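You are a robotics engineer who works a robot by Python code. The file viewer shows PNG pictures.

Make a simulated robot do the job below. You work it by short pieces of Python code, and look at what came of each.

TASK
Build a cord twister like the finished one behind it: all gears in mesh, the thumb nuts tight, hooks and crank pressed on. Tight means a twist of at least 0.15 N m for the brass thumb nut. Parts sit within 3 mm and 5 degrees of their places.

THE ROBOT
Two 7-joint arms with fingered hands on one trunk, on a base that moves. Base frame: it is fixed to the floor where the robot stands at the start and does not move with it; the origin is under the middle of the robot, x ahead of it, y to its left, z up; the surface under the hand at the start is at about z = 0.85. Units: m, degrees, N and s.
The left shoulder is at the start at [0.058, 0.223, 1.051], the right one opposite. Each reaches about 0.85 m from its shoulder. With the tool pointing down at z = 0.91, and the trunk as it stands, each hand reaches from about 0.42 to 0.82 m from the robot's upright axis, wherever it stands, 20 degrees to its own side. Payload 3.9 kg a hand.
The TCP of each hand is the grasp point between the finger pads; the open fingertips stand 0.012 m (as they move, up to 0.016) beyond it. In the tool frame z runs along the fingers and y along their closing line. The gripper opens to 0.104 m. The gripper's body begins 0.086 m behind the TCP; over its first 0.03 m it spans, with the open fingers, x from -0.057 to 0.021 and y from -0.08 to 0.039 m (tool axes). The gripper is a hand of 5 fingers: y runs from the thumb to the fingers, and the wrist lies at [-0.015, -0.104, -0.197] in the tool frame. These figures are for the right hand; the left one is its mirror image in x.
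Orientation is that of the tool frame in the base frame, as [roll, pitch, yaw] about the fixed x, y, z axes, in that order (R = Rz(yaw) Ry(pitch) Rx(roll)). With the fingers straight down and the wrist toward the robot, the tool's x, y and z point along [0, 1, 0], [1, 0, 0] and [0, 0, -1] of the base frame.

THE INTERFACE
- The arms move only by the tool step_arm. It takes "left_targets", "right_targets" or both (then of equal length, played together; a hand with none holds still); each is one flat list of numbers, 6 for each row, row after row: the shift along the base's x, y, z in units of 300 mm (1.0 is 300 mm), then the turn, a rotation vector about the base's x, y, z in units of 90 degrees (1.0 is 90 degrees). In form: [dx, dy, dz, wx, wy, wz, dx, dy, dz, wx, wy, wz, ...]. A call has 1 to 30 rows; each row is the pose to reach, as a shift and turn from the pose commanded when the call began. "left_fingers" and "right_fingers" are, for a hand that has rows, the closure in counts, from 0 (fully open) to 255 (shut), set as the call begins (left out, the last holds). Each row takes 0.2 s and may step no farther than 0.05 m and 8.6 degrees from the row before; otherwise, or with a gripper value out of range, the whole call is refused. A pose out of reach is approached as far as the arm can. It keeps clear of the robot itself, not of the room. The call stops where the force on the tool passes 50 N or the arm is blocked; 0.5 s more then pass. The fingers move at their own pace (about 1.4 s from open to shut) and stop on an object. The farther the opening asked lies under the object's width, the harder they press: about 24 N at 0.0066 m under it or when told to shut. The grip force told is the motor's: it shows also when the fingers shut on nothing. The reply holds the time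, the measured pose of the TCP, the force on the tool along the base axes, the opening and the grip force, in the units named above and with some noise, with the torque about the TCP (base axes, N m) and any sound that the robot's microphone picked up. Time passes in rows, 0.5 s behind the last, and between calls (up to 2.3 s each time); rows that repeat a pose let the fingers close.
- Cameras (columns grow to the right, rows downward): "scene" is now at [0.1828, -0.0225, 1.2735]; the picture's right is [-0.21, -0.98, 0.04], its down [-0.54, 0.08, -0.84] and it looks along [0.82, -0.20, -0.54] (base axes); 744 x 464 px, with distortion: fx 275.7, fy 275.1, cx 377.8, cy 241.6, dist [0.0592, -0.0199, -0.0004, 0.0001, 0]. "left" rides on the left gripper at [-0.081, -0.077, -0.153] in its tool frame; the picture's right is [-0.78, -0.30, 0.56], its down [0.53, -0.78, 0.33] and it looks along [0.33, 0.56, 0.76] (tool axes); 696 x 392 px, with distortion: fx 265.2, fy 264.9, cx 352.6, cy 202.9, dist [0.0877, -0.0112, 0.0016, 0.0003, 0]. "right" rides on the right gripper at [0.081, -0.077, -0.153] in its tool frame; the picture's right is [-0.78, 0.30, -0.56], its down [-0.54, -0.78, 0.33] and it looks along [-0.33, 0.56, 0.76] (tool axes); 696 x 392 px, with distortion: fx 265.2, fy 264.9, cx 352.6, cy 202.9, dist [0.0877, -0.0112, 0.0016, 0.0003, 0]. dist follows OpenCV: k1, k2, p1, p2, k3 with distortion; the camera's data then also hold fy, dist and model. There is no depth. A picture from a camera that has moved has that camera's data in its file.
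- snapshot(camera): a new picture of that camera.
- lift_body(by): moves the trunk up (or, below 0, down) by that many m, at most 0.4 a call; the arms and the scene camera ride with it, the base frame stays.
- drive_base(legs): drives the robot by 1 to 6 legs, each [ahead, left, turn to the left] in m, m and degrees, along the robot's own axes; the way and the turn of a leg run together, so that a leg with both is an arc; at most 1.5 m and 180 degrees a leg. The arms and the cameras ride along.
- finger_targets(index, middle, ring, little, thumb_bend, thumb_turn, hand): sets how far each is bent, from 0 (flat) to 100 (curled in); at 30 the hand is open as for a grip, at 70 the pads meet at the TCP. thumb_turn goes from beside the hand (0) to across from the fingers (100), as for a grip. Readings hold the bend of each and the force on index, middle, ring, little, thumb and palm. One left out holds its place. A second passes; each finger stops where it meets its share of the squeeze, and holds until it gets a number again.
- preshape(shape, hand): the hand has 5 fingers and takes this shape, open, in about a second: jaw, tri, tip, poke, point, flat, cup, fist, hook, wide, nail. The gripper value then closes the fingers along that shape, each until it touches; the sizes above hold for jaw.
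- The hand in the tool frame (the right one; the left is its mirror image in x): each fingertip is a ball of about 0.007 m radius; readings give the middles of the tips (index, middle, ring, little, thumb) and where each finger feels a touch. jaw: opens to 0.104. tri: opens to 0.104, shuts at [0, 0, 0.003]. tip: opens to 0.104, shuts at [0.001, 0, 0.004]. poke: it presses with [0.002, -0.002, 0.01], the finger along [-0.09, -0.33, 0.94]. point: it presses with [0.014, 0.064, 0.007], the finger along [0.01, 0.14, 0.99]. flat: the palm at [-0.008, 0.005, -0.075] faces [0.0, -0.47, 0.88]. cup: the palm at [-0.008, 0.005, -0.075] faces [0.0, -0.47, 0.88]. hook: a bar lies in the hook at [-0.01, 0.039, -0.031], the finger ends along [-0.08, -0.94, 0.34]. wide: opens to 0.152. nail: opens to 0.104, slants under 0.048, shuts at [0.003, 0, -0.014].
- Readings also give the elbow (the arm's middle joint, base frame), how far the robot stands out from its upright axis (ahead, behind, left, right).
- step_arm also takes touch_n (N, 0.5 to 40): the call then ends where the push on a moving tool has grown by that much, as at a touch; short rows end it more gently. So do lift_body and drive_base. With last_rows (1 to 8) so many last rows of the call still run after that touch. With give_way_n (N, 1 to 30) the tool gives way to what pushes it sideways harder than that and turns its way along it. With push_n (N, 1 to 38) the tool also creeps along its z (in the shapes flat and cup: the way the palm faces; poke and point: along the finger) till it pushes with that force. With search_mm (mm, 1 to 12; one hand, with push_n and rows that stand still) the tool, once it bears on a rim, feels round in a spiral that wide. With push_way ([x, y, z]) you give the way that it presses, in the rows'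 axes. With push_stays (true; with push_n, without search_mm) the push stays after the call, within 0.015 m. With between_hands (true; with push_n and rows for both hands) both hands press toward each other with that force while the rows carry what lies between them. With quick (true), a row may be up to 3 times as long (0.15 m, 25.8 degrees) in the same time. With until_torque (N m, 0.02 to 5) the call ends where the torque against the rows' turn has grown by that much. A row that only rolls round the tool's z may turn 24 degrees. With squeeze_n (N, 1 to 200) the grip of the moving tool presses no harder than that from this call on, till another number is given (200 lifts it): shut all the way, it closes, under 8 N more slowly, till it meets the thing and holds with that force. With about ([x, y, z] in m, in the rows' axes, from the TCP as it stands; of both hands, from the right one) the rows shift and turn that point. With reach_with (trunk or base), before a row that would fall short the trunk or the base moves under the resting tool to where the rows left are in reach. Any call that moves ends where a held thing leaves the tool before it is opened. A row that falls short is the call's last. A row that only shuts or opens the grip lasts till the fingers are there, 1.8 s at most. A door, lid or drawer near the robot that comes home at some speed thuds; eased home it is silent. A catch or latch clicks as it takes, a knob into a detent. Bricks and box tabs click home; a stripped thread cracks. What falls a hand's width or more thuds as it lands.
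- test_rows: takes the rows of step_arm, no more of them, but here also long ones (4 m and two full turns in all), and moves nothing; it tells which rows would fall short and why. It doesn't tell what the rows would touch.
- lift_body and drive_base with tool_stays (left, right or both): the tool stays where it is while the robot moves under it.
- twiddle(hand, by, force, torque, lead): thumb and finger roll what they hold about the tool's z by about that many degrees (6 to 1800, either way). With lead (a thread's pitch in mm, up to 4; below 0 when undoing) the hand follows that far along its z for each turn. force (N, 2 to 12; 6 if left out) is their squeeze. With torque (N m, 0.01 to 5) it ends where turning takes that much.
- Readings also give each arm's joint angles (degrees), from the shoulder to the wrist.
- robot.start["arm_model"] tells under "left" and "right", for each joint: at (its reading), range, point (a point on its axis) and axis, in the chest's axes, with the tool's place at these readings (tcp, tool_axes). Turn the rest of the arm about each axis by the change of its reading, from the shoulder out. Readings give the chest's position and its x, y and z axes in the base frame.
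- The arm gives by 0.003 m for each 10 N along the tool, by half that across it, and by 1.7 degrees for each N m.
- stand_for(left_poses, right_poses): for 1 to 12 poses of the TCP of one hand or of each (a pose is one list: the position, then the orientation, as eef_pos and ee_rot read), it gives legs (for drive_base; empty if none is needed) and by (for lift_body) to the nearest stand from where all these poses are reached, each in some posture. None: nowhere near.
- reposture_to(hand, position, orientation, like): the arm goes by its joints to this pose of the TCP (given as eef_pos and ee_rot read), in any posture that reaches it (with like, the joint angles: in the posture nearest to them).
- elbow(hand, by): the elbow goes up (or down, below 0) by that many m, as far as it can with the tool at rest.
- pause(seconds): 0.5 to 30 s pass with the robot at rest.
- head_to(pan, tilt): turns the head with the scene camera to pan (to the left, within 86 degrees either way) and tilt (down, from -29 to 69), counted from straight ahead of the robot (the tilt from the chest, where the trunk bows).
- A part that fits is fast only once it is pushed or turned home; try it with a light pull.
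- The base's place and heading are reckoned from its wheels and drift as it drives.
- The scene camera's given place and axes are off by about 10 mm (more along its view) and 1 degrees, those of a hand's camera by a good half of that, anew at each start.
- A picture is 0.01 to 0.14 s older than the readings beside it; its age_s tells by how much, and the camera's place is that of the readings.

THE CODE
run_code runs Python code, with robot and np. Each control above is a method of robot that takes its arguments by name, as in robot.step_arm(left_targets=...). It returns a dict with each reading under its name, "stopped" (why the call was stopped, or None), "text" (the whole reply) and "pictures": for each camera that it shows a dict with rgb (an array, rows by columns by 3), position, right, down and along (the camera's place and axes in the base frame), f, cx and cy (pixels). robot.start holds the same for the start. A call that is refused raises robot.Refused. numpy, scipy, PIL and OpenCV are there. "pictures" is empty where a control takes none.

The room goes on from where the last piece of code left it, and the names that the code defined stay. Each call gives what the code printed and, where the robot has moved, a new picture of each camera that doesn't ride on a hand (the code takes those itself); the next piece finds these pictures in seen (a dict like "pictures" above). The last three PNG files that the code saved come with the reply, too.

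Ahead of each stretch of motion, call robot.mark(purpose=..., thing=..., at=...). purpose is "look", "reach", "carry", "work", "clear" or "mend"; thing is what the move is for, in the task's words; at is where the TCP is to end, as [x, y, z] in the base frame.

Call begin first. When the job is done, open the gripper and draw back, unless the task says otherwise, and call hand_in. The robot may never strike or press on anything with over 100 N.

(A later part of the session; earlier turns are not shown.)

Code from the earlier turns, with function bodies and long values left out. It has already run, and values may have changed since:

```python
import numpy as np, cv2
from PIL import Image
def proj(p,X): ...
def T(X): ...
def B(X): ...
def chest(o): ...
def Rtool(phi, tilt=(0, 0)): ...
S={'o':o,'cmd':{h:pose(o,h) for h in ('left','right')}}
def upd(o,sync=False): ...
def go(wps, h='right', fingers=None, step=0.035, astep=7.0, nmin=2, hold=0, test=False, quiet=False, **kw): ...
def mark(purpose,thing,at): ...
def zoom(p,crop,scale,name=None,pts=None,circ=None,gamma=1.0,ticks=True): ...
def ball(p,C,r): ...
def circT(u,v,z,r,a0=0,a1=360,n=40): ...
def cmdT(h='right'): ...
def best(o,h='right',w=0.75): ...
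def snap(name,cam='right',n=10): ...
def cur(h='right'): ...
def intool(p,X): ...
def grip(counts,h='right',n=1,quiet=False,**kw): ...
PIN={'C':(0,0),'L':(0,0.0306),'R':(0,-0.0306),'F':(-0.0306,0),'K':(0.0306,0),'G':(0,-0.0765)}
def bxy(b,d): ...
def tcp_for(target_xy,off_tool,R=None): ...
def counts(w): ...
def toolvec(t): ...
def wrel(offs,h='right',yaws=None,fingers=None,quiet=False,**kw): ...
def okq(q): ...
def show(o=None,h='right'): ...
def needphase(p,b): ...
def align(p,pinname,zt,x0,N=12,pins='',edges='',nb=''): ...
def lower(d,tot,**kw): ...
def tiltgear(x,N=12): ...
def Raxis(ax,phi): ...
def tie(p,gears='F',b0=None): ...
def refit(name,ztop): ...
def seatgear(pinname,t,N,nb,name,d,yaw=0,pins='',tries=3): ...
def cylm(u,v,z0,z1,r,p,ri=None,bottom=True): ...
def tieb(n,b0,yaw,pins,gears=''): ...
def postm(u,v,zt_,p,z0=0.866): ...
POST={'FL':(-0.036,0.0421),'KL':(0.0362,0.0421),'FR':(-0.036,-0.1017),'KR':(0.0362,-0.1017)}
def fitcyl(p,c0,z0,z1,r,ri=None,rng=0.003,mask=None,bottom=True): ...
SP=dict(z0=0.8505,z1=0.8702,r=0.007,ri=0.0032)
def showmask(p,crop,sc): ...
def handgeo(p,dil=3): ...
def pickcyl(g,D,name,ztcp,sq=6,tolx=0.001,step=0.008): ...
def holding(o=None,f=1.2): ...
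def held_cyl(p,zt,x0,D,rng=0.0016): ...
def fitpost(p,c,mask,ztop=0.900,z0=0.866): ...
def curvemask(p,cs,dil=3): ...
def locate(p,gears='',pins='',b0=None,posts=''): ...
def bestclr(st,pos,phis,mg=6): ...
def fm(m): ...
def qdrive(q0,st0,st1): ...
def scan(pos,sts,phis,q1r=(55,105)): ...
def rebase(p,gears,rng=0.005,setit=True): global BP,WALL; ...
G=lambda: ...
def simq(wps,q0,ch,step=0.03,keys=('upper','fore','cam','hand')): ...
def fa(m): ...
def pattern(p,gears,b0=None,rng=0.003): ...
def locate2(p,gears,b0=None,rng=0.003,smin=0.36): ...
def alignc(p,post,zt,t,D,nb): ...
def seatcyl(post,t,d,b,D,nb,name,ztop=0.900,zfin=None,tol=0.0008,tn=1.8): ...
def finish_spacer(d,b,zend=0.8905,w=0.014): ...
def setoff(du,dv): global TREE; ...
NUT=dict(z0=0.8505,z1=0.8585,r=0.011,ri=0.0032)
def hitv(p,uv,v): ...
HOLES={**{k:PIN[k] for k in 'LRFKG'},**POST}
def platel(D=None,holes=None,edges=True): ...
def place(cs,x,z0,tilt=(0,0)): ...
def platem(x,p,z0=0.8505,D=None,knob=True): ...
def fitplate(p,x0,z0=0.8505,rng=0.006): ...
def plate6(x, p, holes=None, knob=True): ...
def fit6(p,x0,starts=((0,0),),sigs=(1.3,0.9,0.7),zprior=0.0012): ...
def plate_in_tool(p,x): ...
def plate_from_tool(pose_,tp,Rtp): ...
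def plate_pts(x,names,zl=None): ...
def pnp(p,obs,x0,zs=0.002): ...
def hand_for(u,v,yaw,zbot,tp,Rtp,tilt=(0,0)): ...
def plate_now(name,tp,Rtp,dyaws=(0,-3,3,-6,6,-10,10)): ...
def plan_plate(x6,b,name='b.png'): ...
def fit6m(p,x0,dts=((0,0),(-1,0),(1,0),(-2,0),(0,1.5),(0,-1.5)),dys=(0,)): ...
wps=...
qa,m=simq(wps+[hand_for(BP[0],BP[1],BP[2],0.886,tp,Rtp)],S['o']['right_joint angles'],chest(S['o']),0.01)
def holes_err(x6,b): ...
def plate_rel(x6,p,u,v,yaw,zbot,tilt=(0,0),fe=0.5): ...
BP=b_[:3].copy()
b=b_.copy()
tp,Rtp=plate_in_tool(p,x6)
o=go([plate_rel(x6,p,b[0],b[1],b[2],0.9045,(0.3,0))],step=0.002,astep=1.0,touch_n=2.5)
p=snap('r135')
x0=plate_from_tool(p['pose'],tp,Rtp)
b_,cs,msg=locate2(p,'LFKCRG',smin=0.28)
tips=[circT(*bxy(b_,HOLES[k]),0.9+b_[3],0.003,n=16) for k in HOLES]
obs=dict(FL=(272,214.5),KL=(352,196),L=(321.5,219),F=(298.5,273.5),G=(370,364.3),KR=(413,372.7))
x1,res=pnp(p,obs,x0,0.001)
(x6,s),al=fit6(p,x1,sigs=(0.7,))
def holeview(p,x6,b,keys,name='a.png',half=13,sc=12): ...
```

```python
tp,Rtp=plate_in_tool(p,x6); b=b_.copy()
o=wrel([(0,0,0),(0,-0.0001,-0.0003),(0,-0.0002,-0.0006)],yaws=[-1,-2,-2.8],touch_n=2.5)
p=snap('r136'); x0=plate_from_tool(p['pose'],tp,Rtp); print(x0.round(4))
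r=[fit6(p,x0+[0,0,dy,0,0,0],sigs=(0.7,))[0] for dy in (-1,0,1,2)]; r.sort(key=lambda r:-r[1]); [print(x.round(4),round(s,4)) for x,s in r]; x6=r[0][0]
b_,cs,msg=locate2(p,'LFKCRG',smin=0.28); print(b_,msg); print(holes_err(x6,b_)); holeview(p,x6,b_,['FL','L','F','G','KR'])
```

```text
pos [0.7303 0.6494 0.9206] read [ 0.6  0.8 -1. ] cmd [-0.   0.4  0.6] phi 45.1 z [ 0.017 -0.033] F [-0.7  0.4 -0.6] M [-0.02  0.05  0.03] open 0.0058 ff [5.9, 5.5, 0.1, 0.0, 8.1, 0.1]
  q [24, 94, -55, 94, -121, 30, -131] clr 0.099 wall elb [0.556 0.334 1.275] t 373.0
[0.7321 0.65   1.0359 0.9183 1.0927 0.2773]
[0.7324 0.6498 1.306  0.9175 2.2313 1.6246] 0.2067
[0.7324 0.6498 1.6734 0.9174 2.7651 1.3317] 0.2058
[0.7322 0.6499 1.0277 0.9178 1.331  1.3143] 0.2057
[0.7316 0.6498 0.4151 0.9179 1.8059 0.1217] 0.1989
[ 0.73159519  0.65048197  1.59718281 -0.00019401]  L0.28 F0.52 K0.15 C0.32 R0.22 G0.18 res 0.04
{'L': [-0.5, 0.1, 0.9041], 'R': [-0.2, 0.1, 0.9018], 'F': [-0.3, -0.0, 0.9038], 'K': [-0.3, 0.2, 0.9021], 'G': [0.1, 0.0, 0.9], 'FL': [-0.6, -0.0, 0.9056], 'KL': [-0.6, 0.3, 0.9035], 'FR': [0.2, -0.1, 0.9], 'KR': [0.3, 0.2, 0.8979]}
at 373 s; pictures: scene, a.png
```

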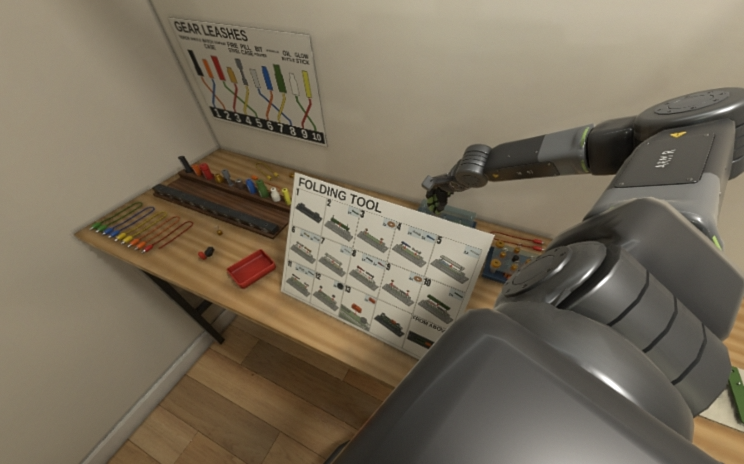

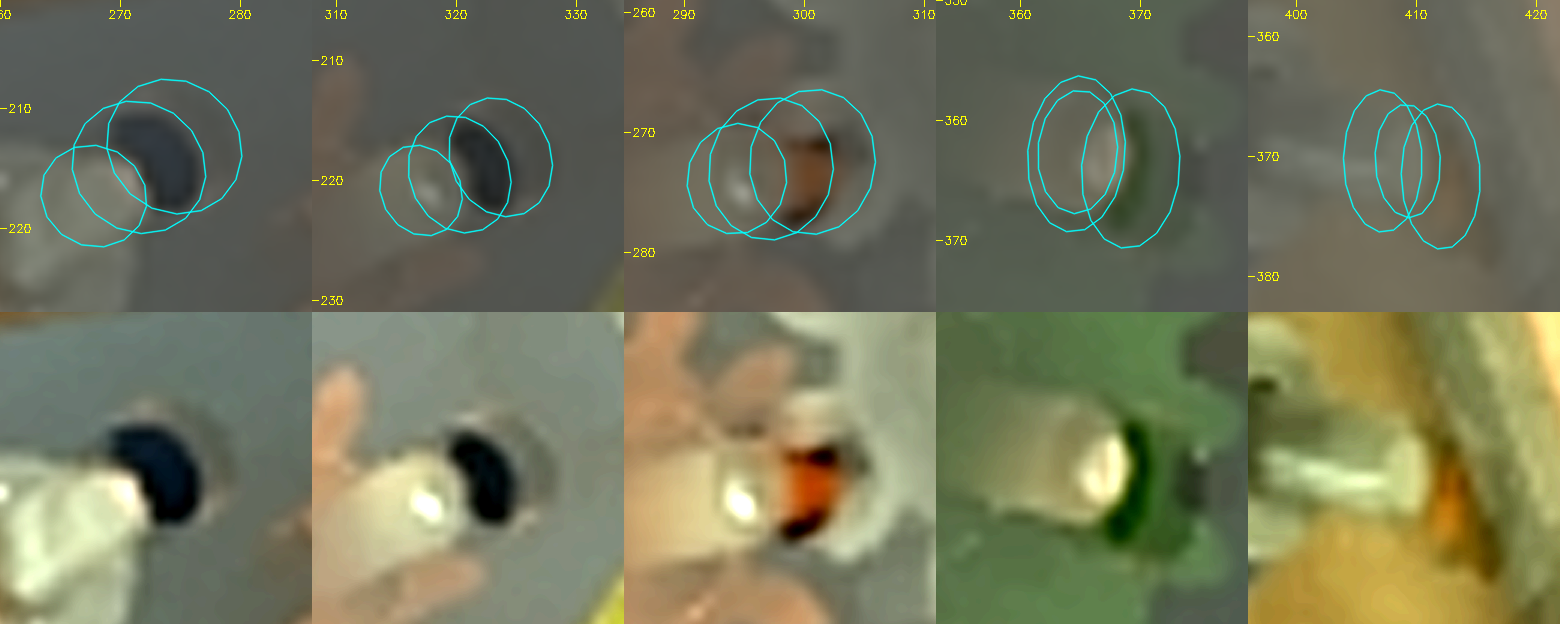

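```python
o=wrel([(-0.0003,0,-z) for z in (0.001,0.002,0.003,0.004,0.0055,0.007,0.009,0.011,0.013,0.015,0.0165,0.0178)],touch_n=3); print(o['right_fingertips'],o.get('right_touch'))
p=snap('r137'); x0=x6.copy(); x0[3]+=cur()[2]-0.9206; x0[4:]=0; (x6,s),al=fit6(p,x0,sigs=(0.9,0.7)); print(x6.round(4),s)
b_,cs,msg=locate2(p,'LFKCRG',smin=0.28); print(b_,msg); print(holes_err(x6,b_)); zoom(p,(240,170,440,392),5,'a.png',circ=[proj(p,B(c)) for c in plate6(x6,p)],gamma=0.8); zoom(p,(240,170,440,392),5,'b.png',gamma=0.8)
```

```text
pos [0.7308 0.6503 0.9054] read [ 0.6  1.  -1. ] cmd [ 0.2  0.3 -0.3] phi 45.1 z [ 0.017 -0.033] F [ 0.7 -0.8 -0.5] M [0.01 0.02 0.01] open 0.0068 ff [6.8, 6.3, 0.0, 0.0, 8.7, 0.0]
  q [24, 93, -56, 92, -123, 29, -129] clr 0.099 wall elb [0.558 0.338 1.265] t 376.2
  STOPPED: stopped in row 12 (right hand): the force on the tool changed by as much as was asked; the commanded pose now 
[[0.0091, 0.0094, 0.0041], [-0.0081, 0.0089, 0.0042], [-0.0254, -0.0039, -0.0653], [-0.0369, -0.0056, -0.0704], [-0.0006, -0.0117, 0.002]] [[0.0055, 0.0064, 0.0048], [-0.004, 0.0072, 0.004], None, None, [0.0, -0.0042, 0.0023]]
[0.7327 0.6512 1.4621 0.9028 0.5845 1.7546] 0.20475894336922495
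[0.73167114 0.65075178 1.60721662 0.        ]  L0.25 F0.44 K0.14 C0.21 R0.17 G0.15 res 0.00
{'L': [-0.6, -0.6, 0.8884], 'R': [-0.5, -0.6, 0.8877], 'F': [-0.6, -0.7, 0.889], 'K': [-0.5, -0.5, 0.8871], 'G': [-0.3, -0.6, 0.8873], 'FL': [-0.7, -0.7, 0.8896], 'KL': [-0.6, -0.5, 0.8874], 'FR': [-0.3, -0.7, 0.8881], 'KR': [-0.3, -0.5, 0.8859]}
at 376 s; pictures: scene, a.png, b.png
```

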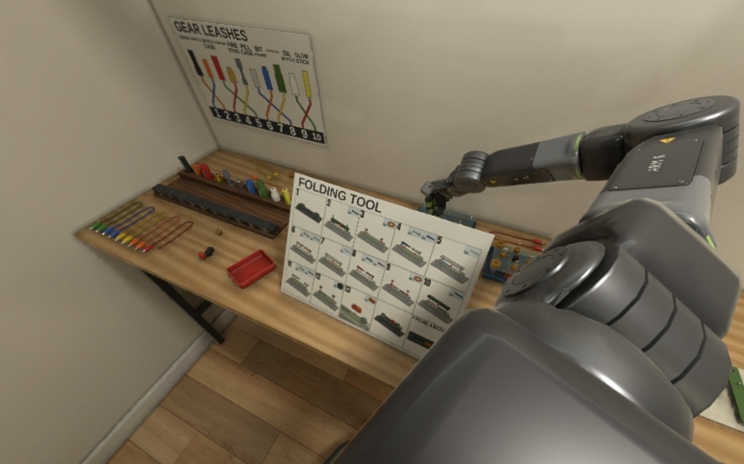

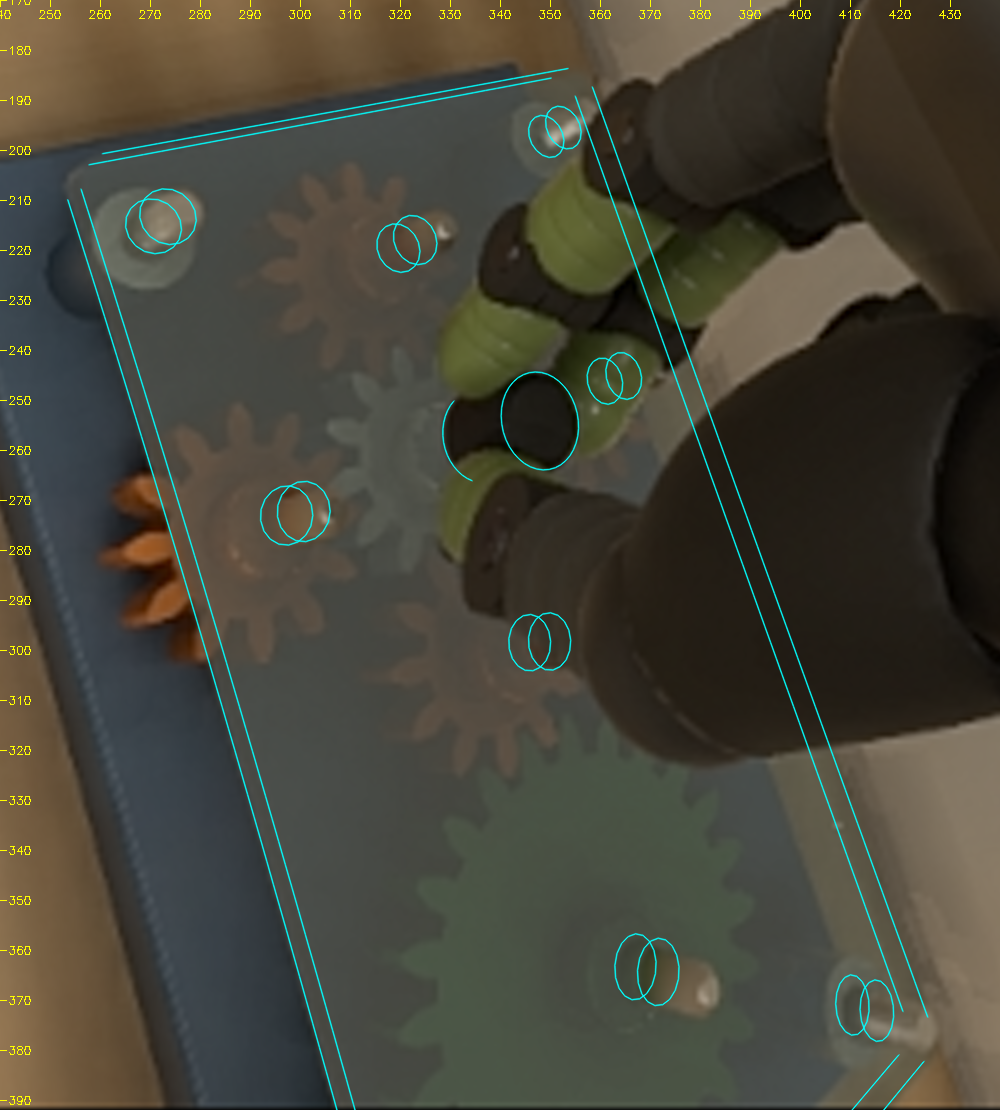

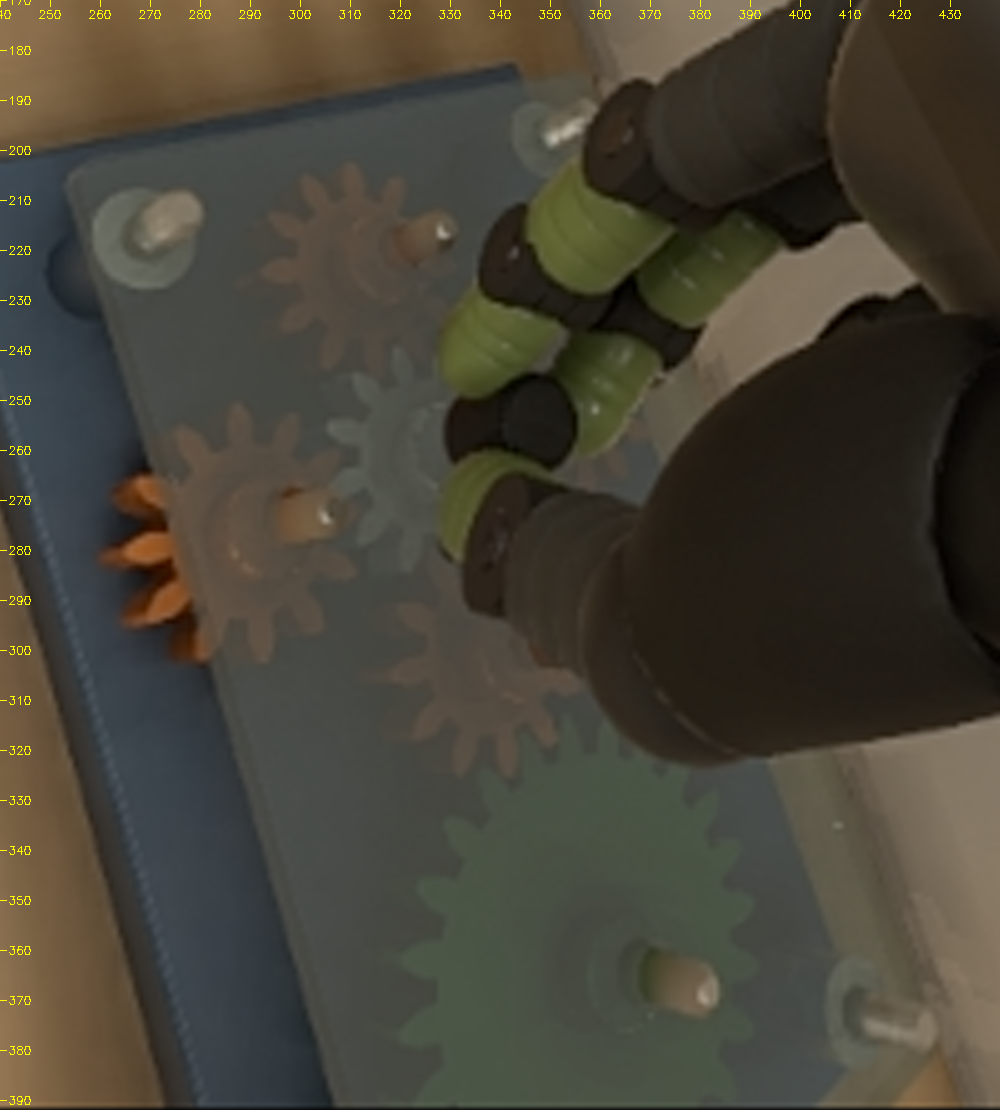

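```python
c=cur(); mark('clear','top plate',(c[0]-0.01,c[1]+0.01,0.96))
o=grip(counts(0.014),quiet=True); print(o['right_finger forces'],T(o['right_wrist_force']))
c=cmdT(); o=go([(c+[0,0,0.02],None),((0.715,0.67,0.96),30)],step=0.018,astep=6)
p=snap('r138'); (x6,s),al=fit6(p,[0.732,0.651,1.5,0.9008,0,0],sigs=(0.9,0.7),zprior=0.003); print(x6.round(4),s)
b_,cs,msg=locate2(p,'LFKCRG',smin=0.25); print(b_,msg); print(holes_err(x6,b_))
Image.fromarray(cv2.resize(p['rgb'],None,fx=2,fy=2,interpolation=cv2.INTER_CUBIC)).save('b.png'); zoom(p,(220,170,440,392),5,'a.png',circ=[proj(p,B(c)) for c in plate6(x6,p)],gamma=0.8)
n2,s=fitcyl(p,(0.66,0.798),**NUT,rng=0.008); print(n2,s)
for phi in (10,25,40):
    qa,m=simq([((n2[0]+0.01,n2[1]-0.02,0.93),phi),((n2[0],n2[1],0.858),phi)],S['o']['right_joint angles'],chest(S['o'])); print(phi,qa.round(0),fa(m))
```

```text
[0.0, 0.1, 0.1, 0.0, 0.2, 0.1] [ 0.01330893  0.14079372 -0.2       ]
pos [0.7145 0.6688 0.9603] read [0.9 1.9 0.2] cmd [ 0.5  1.2 -0.3] phi 30.0 z [0.001 0.006] F [-0.3  0.4 -0.1] M [ 0.01 -0.02 -0.01] open 0.0143 ff [0.1, 0.1, 0.0, 0.0, 0.0, 0.0]
  q [28, 94, -51, 101, -129, 47, -110] clr 0.088 cam elb [0.556 0.334 1.277] t 379.0
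[ 0.7316  0.6502  1.6177  0.9013  0.9249 -3.1752] 0.26777888239317554
[0.73211645 0.64975891 1.6116587  0.00008093]  L0.30 F0.40 K0.19 C0.27 R0.19 G0.19 res 0.02
{'L': [-0.3, -0.7, 0.887], 'R': [-0.3, -0.7, 0.886], 'F': [-0.3, -0.7, 0.8848], 'K': [-0.2, -0.7, 0.8882], 'G': [-0.3, -0.7, 0.8853], 'FL': [-0.3, -0.7, 0.8852], 'KL': [-0.2, -0.7, 0.8892], 'FR': [-0.4, -0.7, 0.8829], 'KR': [-0.3, -0.7, 0.8869]}
[0.6565985  0.79436573] 0.6109986024987616
10 [  36.   57.  -50.   85. -153.   76.  -92.] -0.011u e0.000 j5:10 q6:52 dq10 up-11 fo12 ha28 ca55 fi103 wa142
25 [  34.   61.  -50.   87. -150.   65. -104.] 0.010u e0.000 j5:13 q6:51 dq7 up10 fo21 ha41 ca43 fi110 wa140
40 [  32.   65.  -49.   87. -144.   53. -118.] 0.028u e0.000 j5:19 q6:49 dq5 up28 fo30 ha60 ca38 fi118 wa138
at 379 s; pictures: scene, b.png, a.png
```

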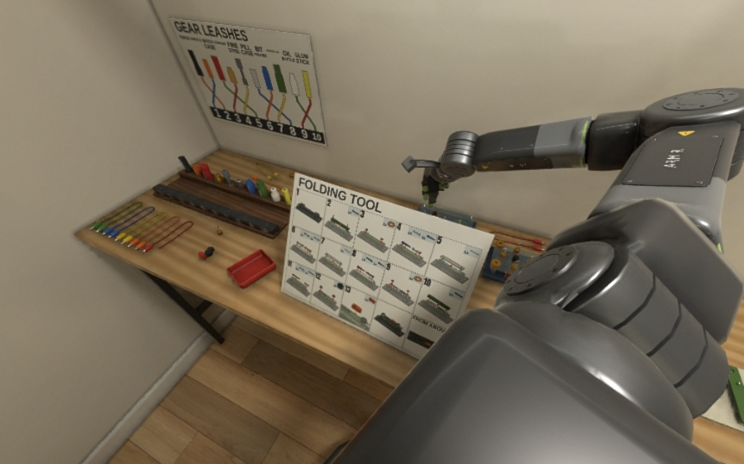

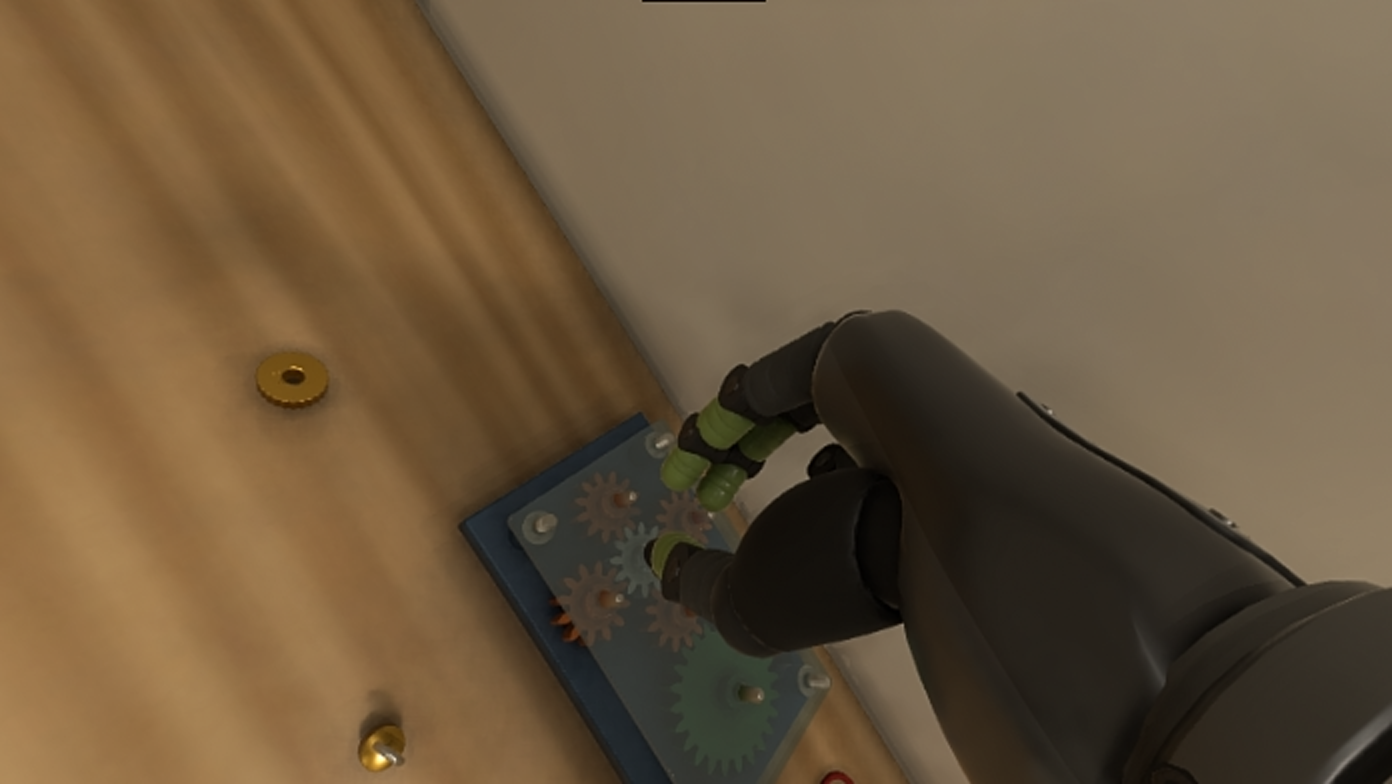

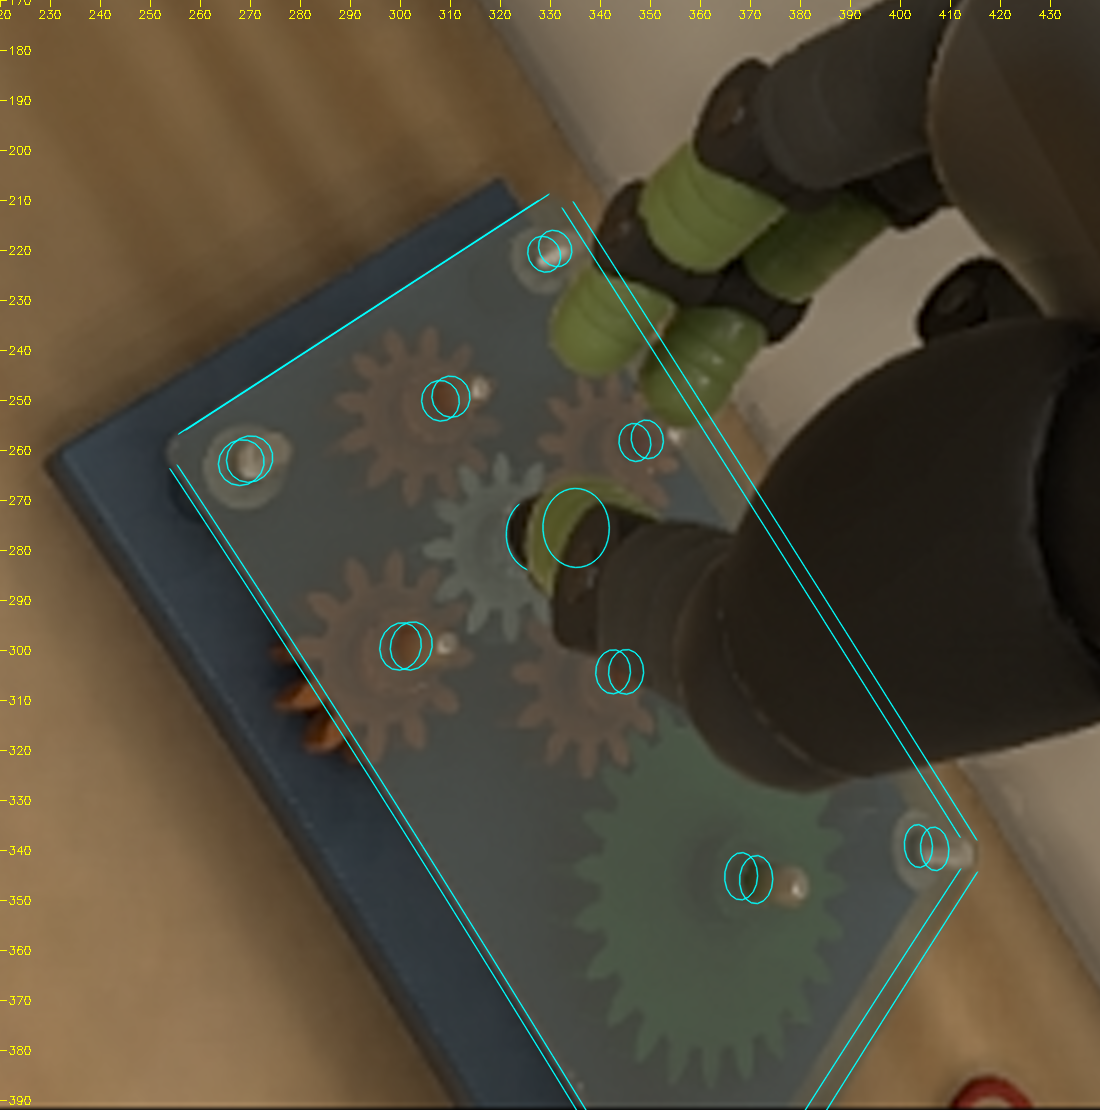

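```python
BP=np.array([0.7319,0.6502,1.6])
mark('reach','brass thumb nut',(n2[0],n2[1],0.856))
o=upd(robot.preshape(shape='nail',hand='right')); print(o['right_fingertips'],o['right_opening'])
phi=45; wps=[((0.678,0.755,0.94),40),((n2[0],n2[1],0.90),phi),((n2[0],n2[1],0.885),phi)]
qa,m=simq(wps+[((n2[0],n2[1],0.852),phi)],S['o']['right_joint angles'],chest(S['o'])); print(phi,qa.round(0),fa(m))
o=go(wps,fingers=counts(0.032),step=0.02,astep=6); print(o['right_fingertips'],o['right_opening'],o['right_bend'])
p=snap('r139'); n2,s=fitcyl(p,n2,**NUT,rng=0.004); print(n2,s,intool(p,(*n2,0.855)))
ft=np.array(o['right_fingertips']); P,R=p['pose']
zoom(p,(270,180,420,340),6,'a.png',circ=[proj(p,B(c)) for c in cylm(*n2,NUT['z0'],NUT['z1'],NUT['r'],p,NUT['ri'])]+[ball(p,P+R@ft[i],0.007) for i in (0,4)],gamma=0.7)
```

```text
[[0.0004, 0.0578, 0.0026], [-0.009, -0.0046, -0.0438], [-0.0249, -0.0073, -0.0563], [-0.0361, -0.0088, -0.0619], [0.0005, -0.0589, 0.0021]] 0.0917
45 [  31.   65.  -50.   86. -142.   48. -124.] 0.030u e0.000 j5:22 q6:48 dq4 up30 fo32 ha61 ca39 fi119 wa136
pos [0.6563 0.7958 0.8841] read [ 0.7 -0.2 -0.7] cmd [ 0.3 -1.5  0.9] phi 45.0 z [0.    0.001] F [-0.8  0.   0.4] M [ 0.01 -0.01 -0.01] open 0.032 ff [0.1, 0.0, 0.0, 0.0, 0.1, 0.0]
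  q [33, 68, -49, 90, -139, 52, -124] clr 0.04 fore elb [0.556 0.42  1.157] t 382.9
[[0.0018, 0.0226, -0.0123], [-0.0092, -0.0031, -0.0468], [-0.0249, -0.0073, -0.0563], [-0.0361, -0.0088, -0.0619], [0.0016, -0.0244, -0.015]] 0.032 [69.0, 93.0, 95.0, 96.0, 50.0, 100.0]
[0.65862071 0.79622517] 0.4765322995434364 [-0.00137108  0.00188331  0.02914947]
at 383 s; pictures: scene, a.png
```

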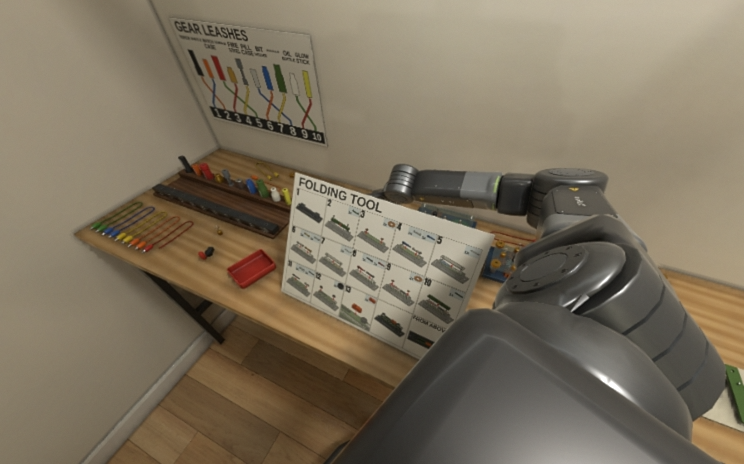

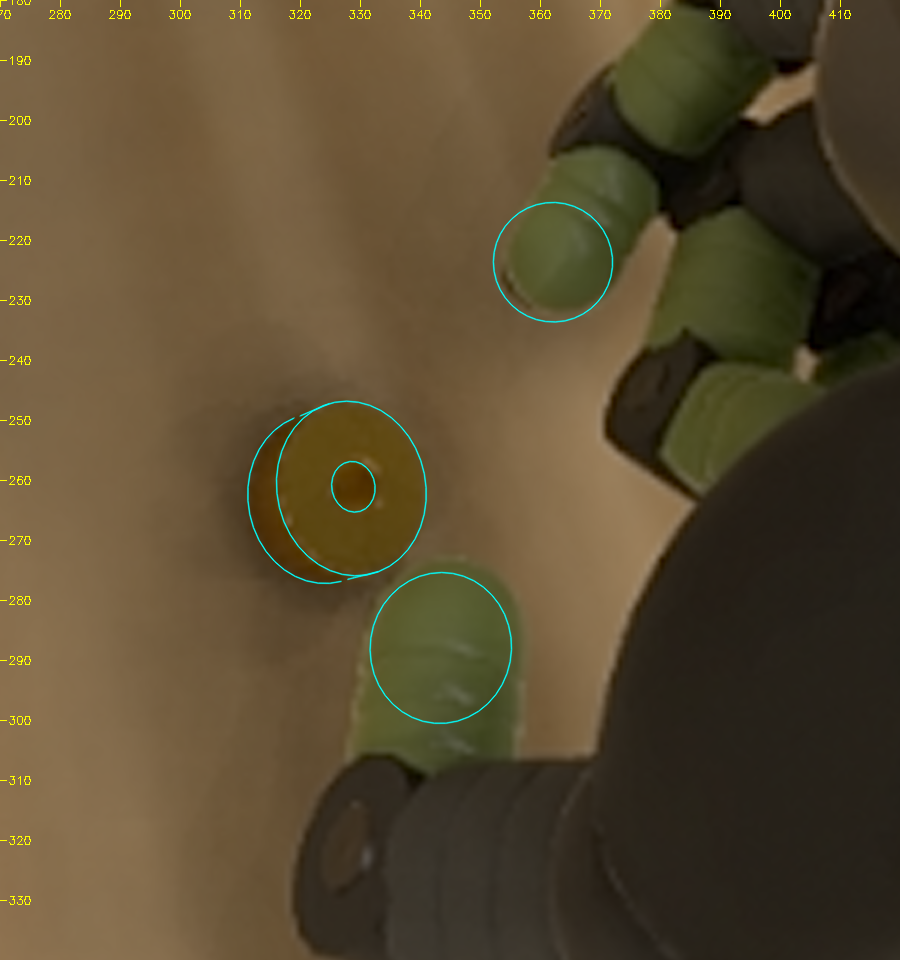

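```python
AIM_NAIL=np.array([0.0014,-0.0005]); t=intool(p,(*n2,0.855)); d=toolvec([t[0]-AIM_NAIL[0],t[1]-AIM_NAIL[1],0])[:2]-0.5*(cmdT()-cur())[:2]; dz=0.850-cur()[2]-0.0004
o=go([(cmdT()+[d[0],d[1],dz*0.4],None),(cmdT()+[d[0],d[1],dz],None)],step=0.008,touch_n=3)
p=snap('r140'); n2,s=fitcyl(p,n2,**NUT,rng=0.003); print(n2,s,intool(p,(*n2,0.855)))
ft=np.array(o['right_fingertips']); P,R=p['pose']
zoom(p,(290,150,440,340),6,'a.png',circ=[proj(p,B(c)) for c in cylm(*n2,NUT['z0'],NUT['z1'],NUT['r'],p,NUT['ri'])]+[ball(p,P+R@ft[i],0.007) for i in (0,4)],gamma=0.6)
```

```text
pos [0.6613 0.7952 0.8506] read [ 0.3  0.1 -0.2] cmd [-1.2 -0.3 -0.1] phi 45.0 z [-0.001 -0.001] F [-0.3  1.7 -0.1] M [-0.01 -0.03 -0.03] open 0.032 ff [0.1, 0.0, 0.0, 0.0, 0.0, 0.0]
  q [32, 66, -50, 85, -141, 48, -124] clr 0.028 upper elb [0.551 0.426 1.142] t 385.4
[0.6585071  0.79558143] 0.4374995050962074 [ 0.0023067  -0.00171038 -0.00441309]
at 385 s; pictures: scene, a.png
```

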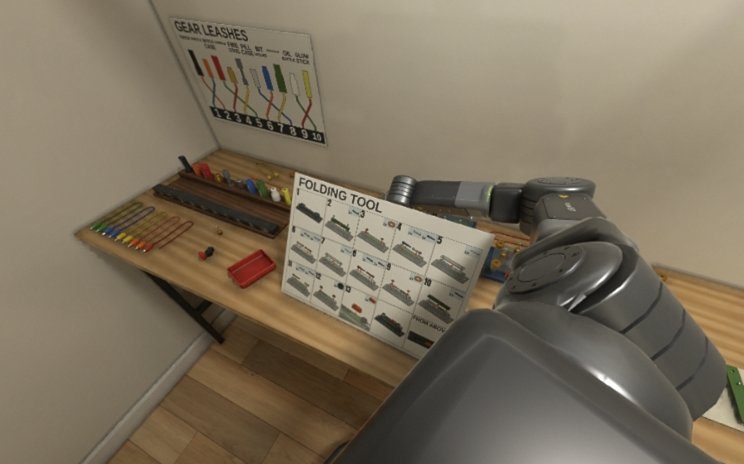

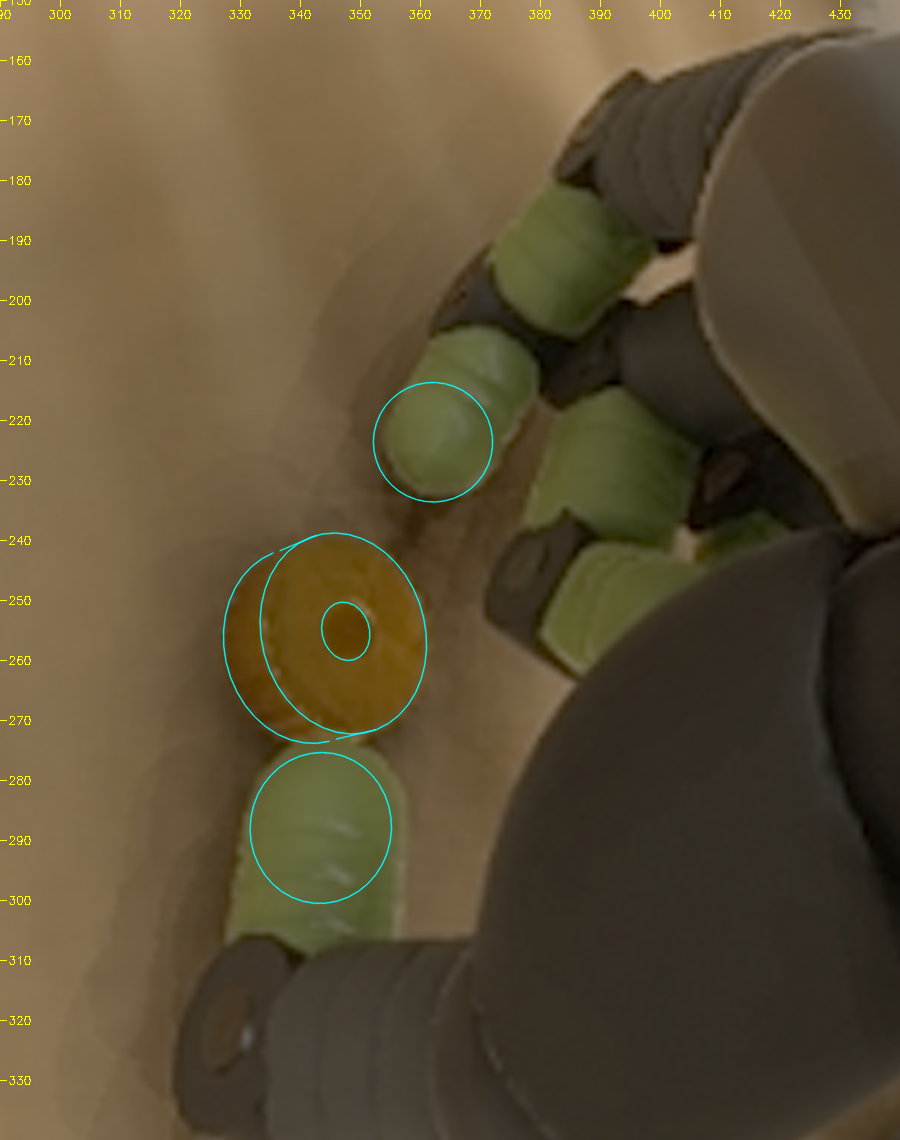

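```python
d=toolvec([0.0005,-0.0008,0])-0.4*(cmdT()-cur()); d[2]=0
o=wrel([d+[0,0,-0.002],d+[0,0,-0.004],d+[0,0,-0.0045],d+[0,0,-0.0045]],push_n=3); print(o['right_fingertips'][0],o['right_fingertips'][4],o.get('right_touch'))
p=snap('r141'); n2,s=fitcyl(p,n2,**NUT,rng=0.003); t=intool(p,(*n2,0.855)); print(n2,s,t)
if abs(t[0]-AIM_NAIL[0])<0.0018 and cur()[2]<0.847:
    o=robot.step_arm(right_targets=[0.0]*12,right_fingers=counts(0.017),squeeze_n=5,push_n=3); upd(o,sync=True); S['cmd']['right']=best(o,'right',0.5); show(); print(o['right_fingertips'][0],o['right_fingertips'][4],o.get('right_touch'),o['right_grasp_force'])
    p=snap('r142'); n2,s=fitcyl(p,n2,**NUT,rng=0.003); t=intool(p,(*n2,0.8585)); print(n2,s,t)
zoom(p,(300,190,410,320),8,'a.png',circ=[proj(p,B(c)) for c in cylm(*n2,NUT['z0'],NUT['z1'],NUT['r'],p,NUT['ri'])],gamma=0.6)
```

```text
pos [0.6604 0.7961 0.8437] read [-0.5 -0.1 -0.8] cmd [-0.2 -0.  -0.3] phi 44.9 z [0.002 0.004] F [ 0.3 -0.   2.8] M [ 0.07 -0.03 -0.03] open 0.0323 ff [3.0, 0.0, 0.0, 0.0, 0.0, 0.0]
  q [31, 65, -50, 84, -142, 47, -124] clr 0.026 upper elb [0.549 0.428 1.138] t 386.4
[0.002, 0.0226, -0.0146] [0.0016, -0.0244, -0.015] [[0.0058, 0.0189, -0.007], None, None, None, None]
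[0.65750617 0.79576928] 0.4692266834614244 [ 0.00180025 -0.00227103 -0.01128947]
pos [0.6602 0.7957 0.8426] read [ 0.2  0.4 -1.1] cmd [ 0.1  0.1 -0.4] phi 44.9 z [-0.     0.003] F [ 1.1 -0.2  2.2] M [-0.01  0.01  0.  ] open 0.0179 ff [4.4, 0.0, 0.1, 0.0, 2.5, 0.0]
  q [31, 65, -50, 84, -142, 47, -124] clr 0.026 upper elb [0.549 0.428 1.138] t 387.6
[0.0038, 0.016, -0.0144] [0.0033, -0.0166, -0.0149] [[0.004, 0.0143, -0.0114], None, None, None, [0.0041, -0.0121, -0.0141]] 5.3
[0.6588297  0.79693063] 0.33983650279686767 [ 0.00187489 -0.00005472 -0.01589214]
at 388 s; pictures: scene, a.png
```

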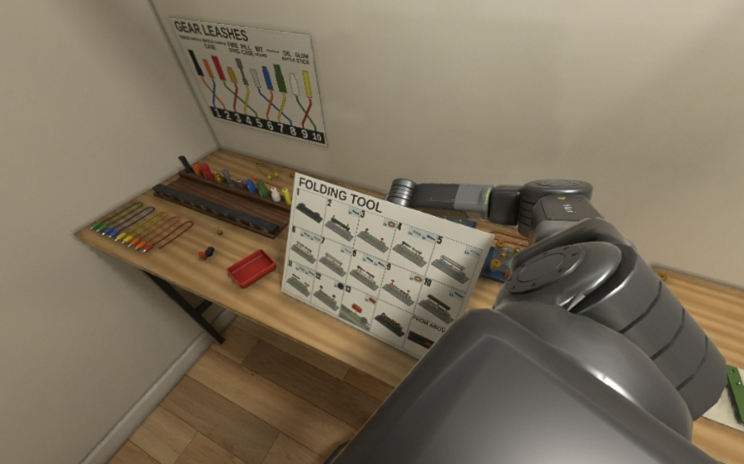

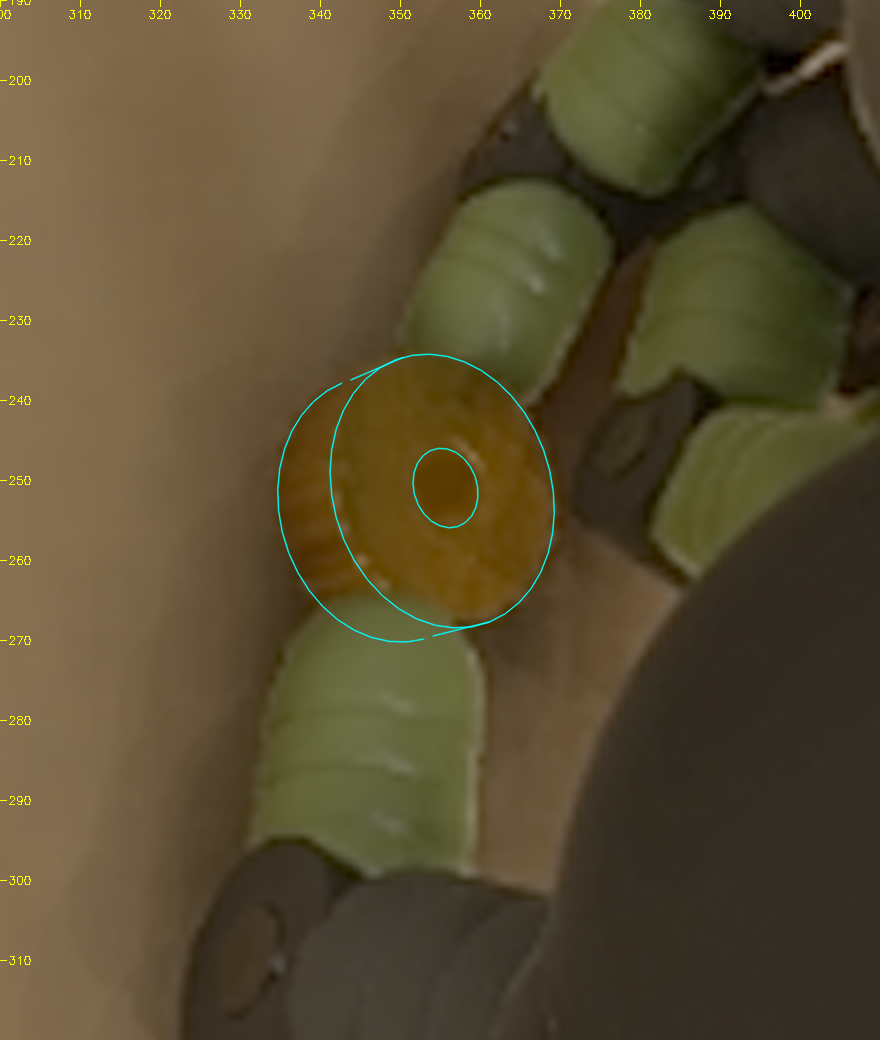

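```python
zt=-0.0157; t=np.array([0.0019,0,zt]); FL=bxy(BP,POST['FL']); phi=20
xy=tcp_for(FL,t,Rtool(phi)); zh=0.900+0.008+zt+0.008
mark('carry','brass thumb nut',(xy[0],xy[1],zh-0.008))
o=wrel([(0,0,0.004),(0,0,0.012),(0,0,0.02),(0,0,0.03)],quiet=True); print(o['right_finger forces'],o.get('right_touch'))
if holding():
    wps=[((0.675,0.75,0.91),35),((xy[0]-0.002,xy[1]+0.006,0.915),phi),((xy[0],xy[1],zh),phi)]
    qa,m=simq(wps,S['o']['right_joint angles'],chest(S['o'])); print(qa.round(0),fa(m))
    o=go(wps,step=0.016,astep=5); print(o['right_fingertips'][0],o['right_fingertips'][4],o.get('right_touch'))
p=snap('r143'); t,s,cv=held_cyl(p,zt,t,NUT); print(t,s)
zoom(p,(270,170,450,360),5,'a.png',circ=[proj(p,B(c)) for c in cv+postm(*FL,0.9,p,0.891)],gamma=0.6)
```

```text
[1.6, 0.0, 0.0, 0.1, 1.5, 0.0] [[0.0016, 0.0093, -0.0137], None, None, None, [0.0034, -0.0116, -0.0151]]
[  24.   83.  -48.   99. -141.   58.  -95.] 0.043f e0.000 j5:22 q6:51 dq4 up48 fo43 ha68 ca55 fi138 wa161
pos [0.695  0.6878 0.8998] read [ 1.  -0.  -0.5] cmd [0.3 1.7 0.5] phi 20.4 z [-0.002  0.002] F [-0.7 -0.4 -0.1] M [-0.03  0.02  0.03] open 0.016 ff [1.1, 0.1, 0.1, 0.0, 1.0, 0.0]
  q [24, 84, -49, 100, -141, 57, -95] clr 0.06 fore elb [0.562 0.363 1.219] t 391.3
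[0.0025, 0.0157, -0.0124] [0.002, -0.0181, -0.0138] [[0.0024, 0.0085, -0.0121], None, None, None, [0.0035, -0.011, -0.0136]]
[ 0.00230268 -0.00049735 -0.01569816] 0.47716056650418437
at 391 s; pictures: scene, a.png
```

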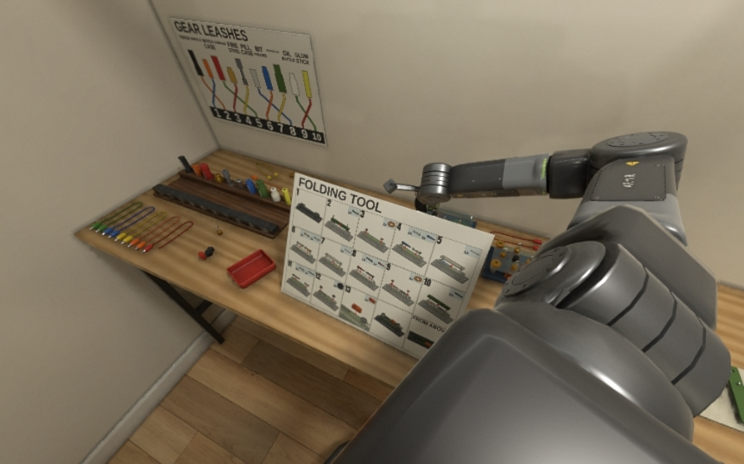

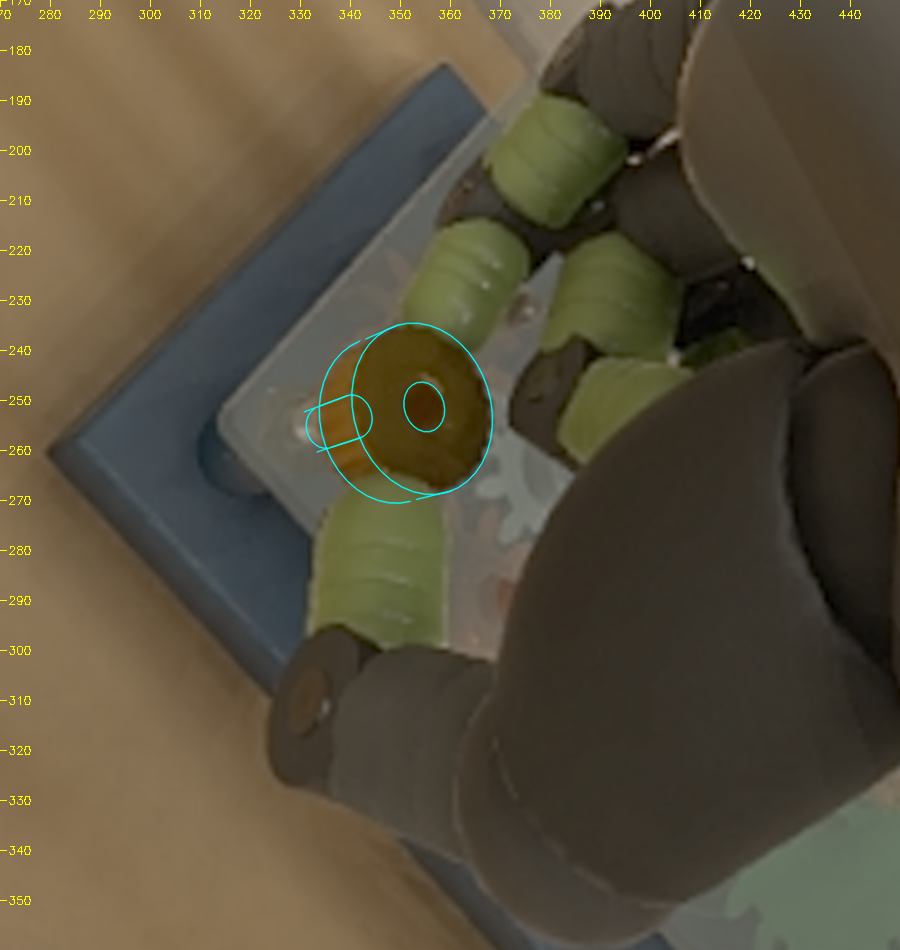

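```python
import inspect
print(NUT,SP,BP,POST,PIN)
show()
```

```text
{'z0': 0.8505, 'z1': 0.8585, 'r': 0.011, 'ri': 0.0032} {'z0': 0.8505, 'z1': 0.8702, 'r': 0.007, 'ri': 0.0032} [0.7319 0.6502 1.6   ] {'FL': (-0.036, 0.0421), 'KL': (0.0362, 0.0421), 'FR': (-0.036, -0.1017), 'KR': (0.0362, -0.1017)} {'C': (0, 0), 'L': (0, 0.0304), 'R': (0, -0.0304), 'F': (-0.0304, 0), 'K': (0.0304, 0), 'G': (0, -0.0756)}
pos [0.695  0.6878 0.8998] read [ 1.  -0.  -0.5] cmd [0.3 1.7 0.5] phi 20.4 z [-0.002  0.002] F [-0.7 -0.4 -0.1] M [-0.03  0.02  0.03] open 0.016 ff [1.1, 0.1, 0.1, 0.0, 1.0, 0.0]
  q [24, 84, -49, 100, -141, 57, -95] clr 0.06 fore elb [0.562 0.363 1.219] t 391.3
at 391 s; pictures: none, as the robot has not moved
```

```python
p=snap('r144'); zoom(p,(0,0,696,392),1.6,'a.png'); 
c=proj(p,B(np.array([[0.695,0.69,0.9]])))[0]; print(c)
zoom(p,(c[0]-50,c[1]-40,c[0]+50,c[1]+60),9,'b.png',gamma=0.8);
```

```text
[342.81635867 254.09660422]
at 391 s; pictures: a.png, b.png
```

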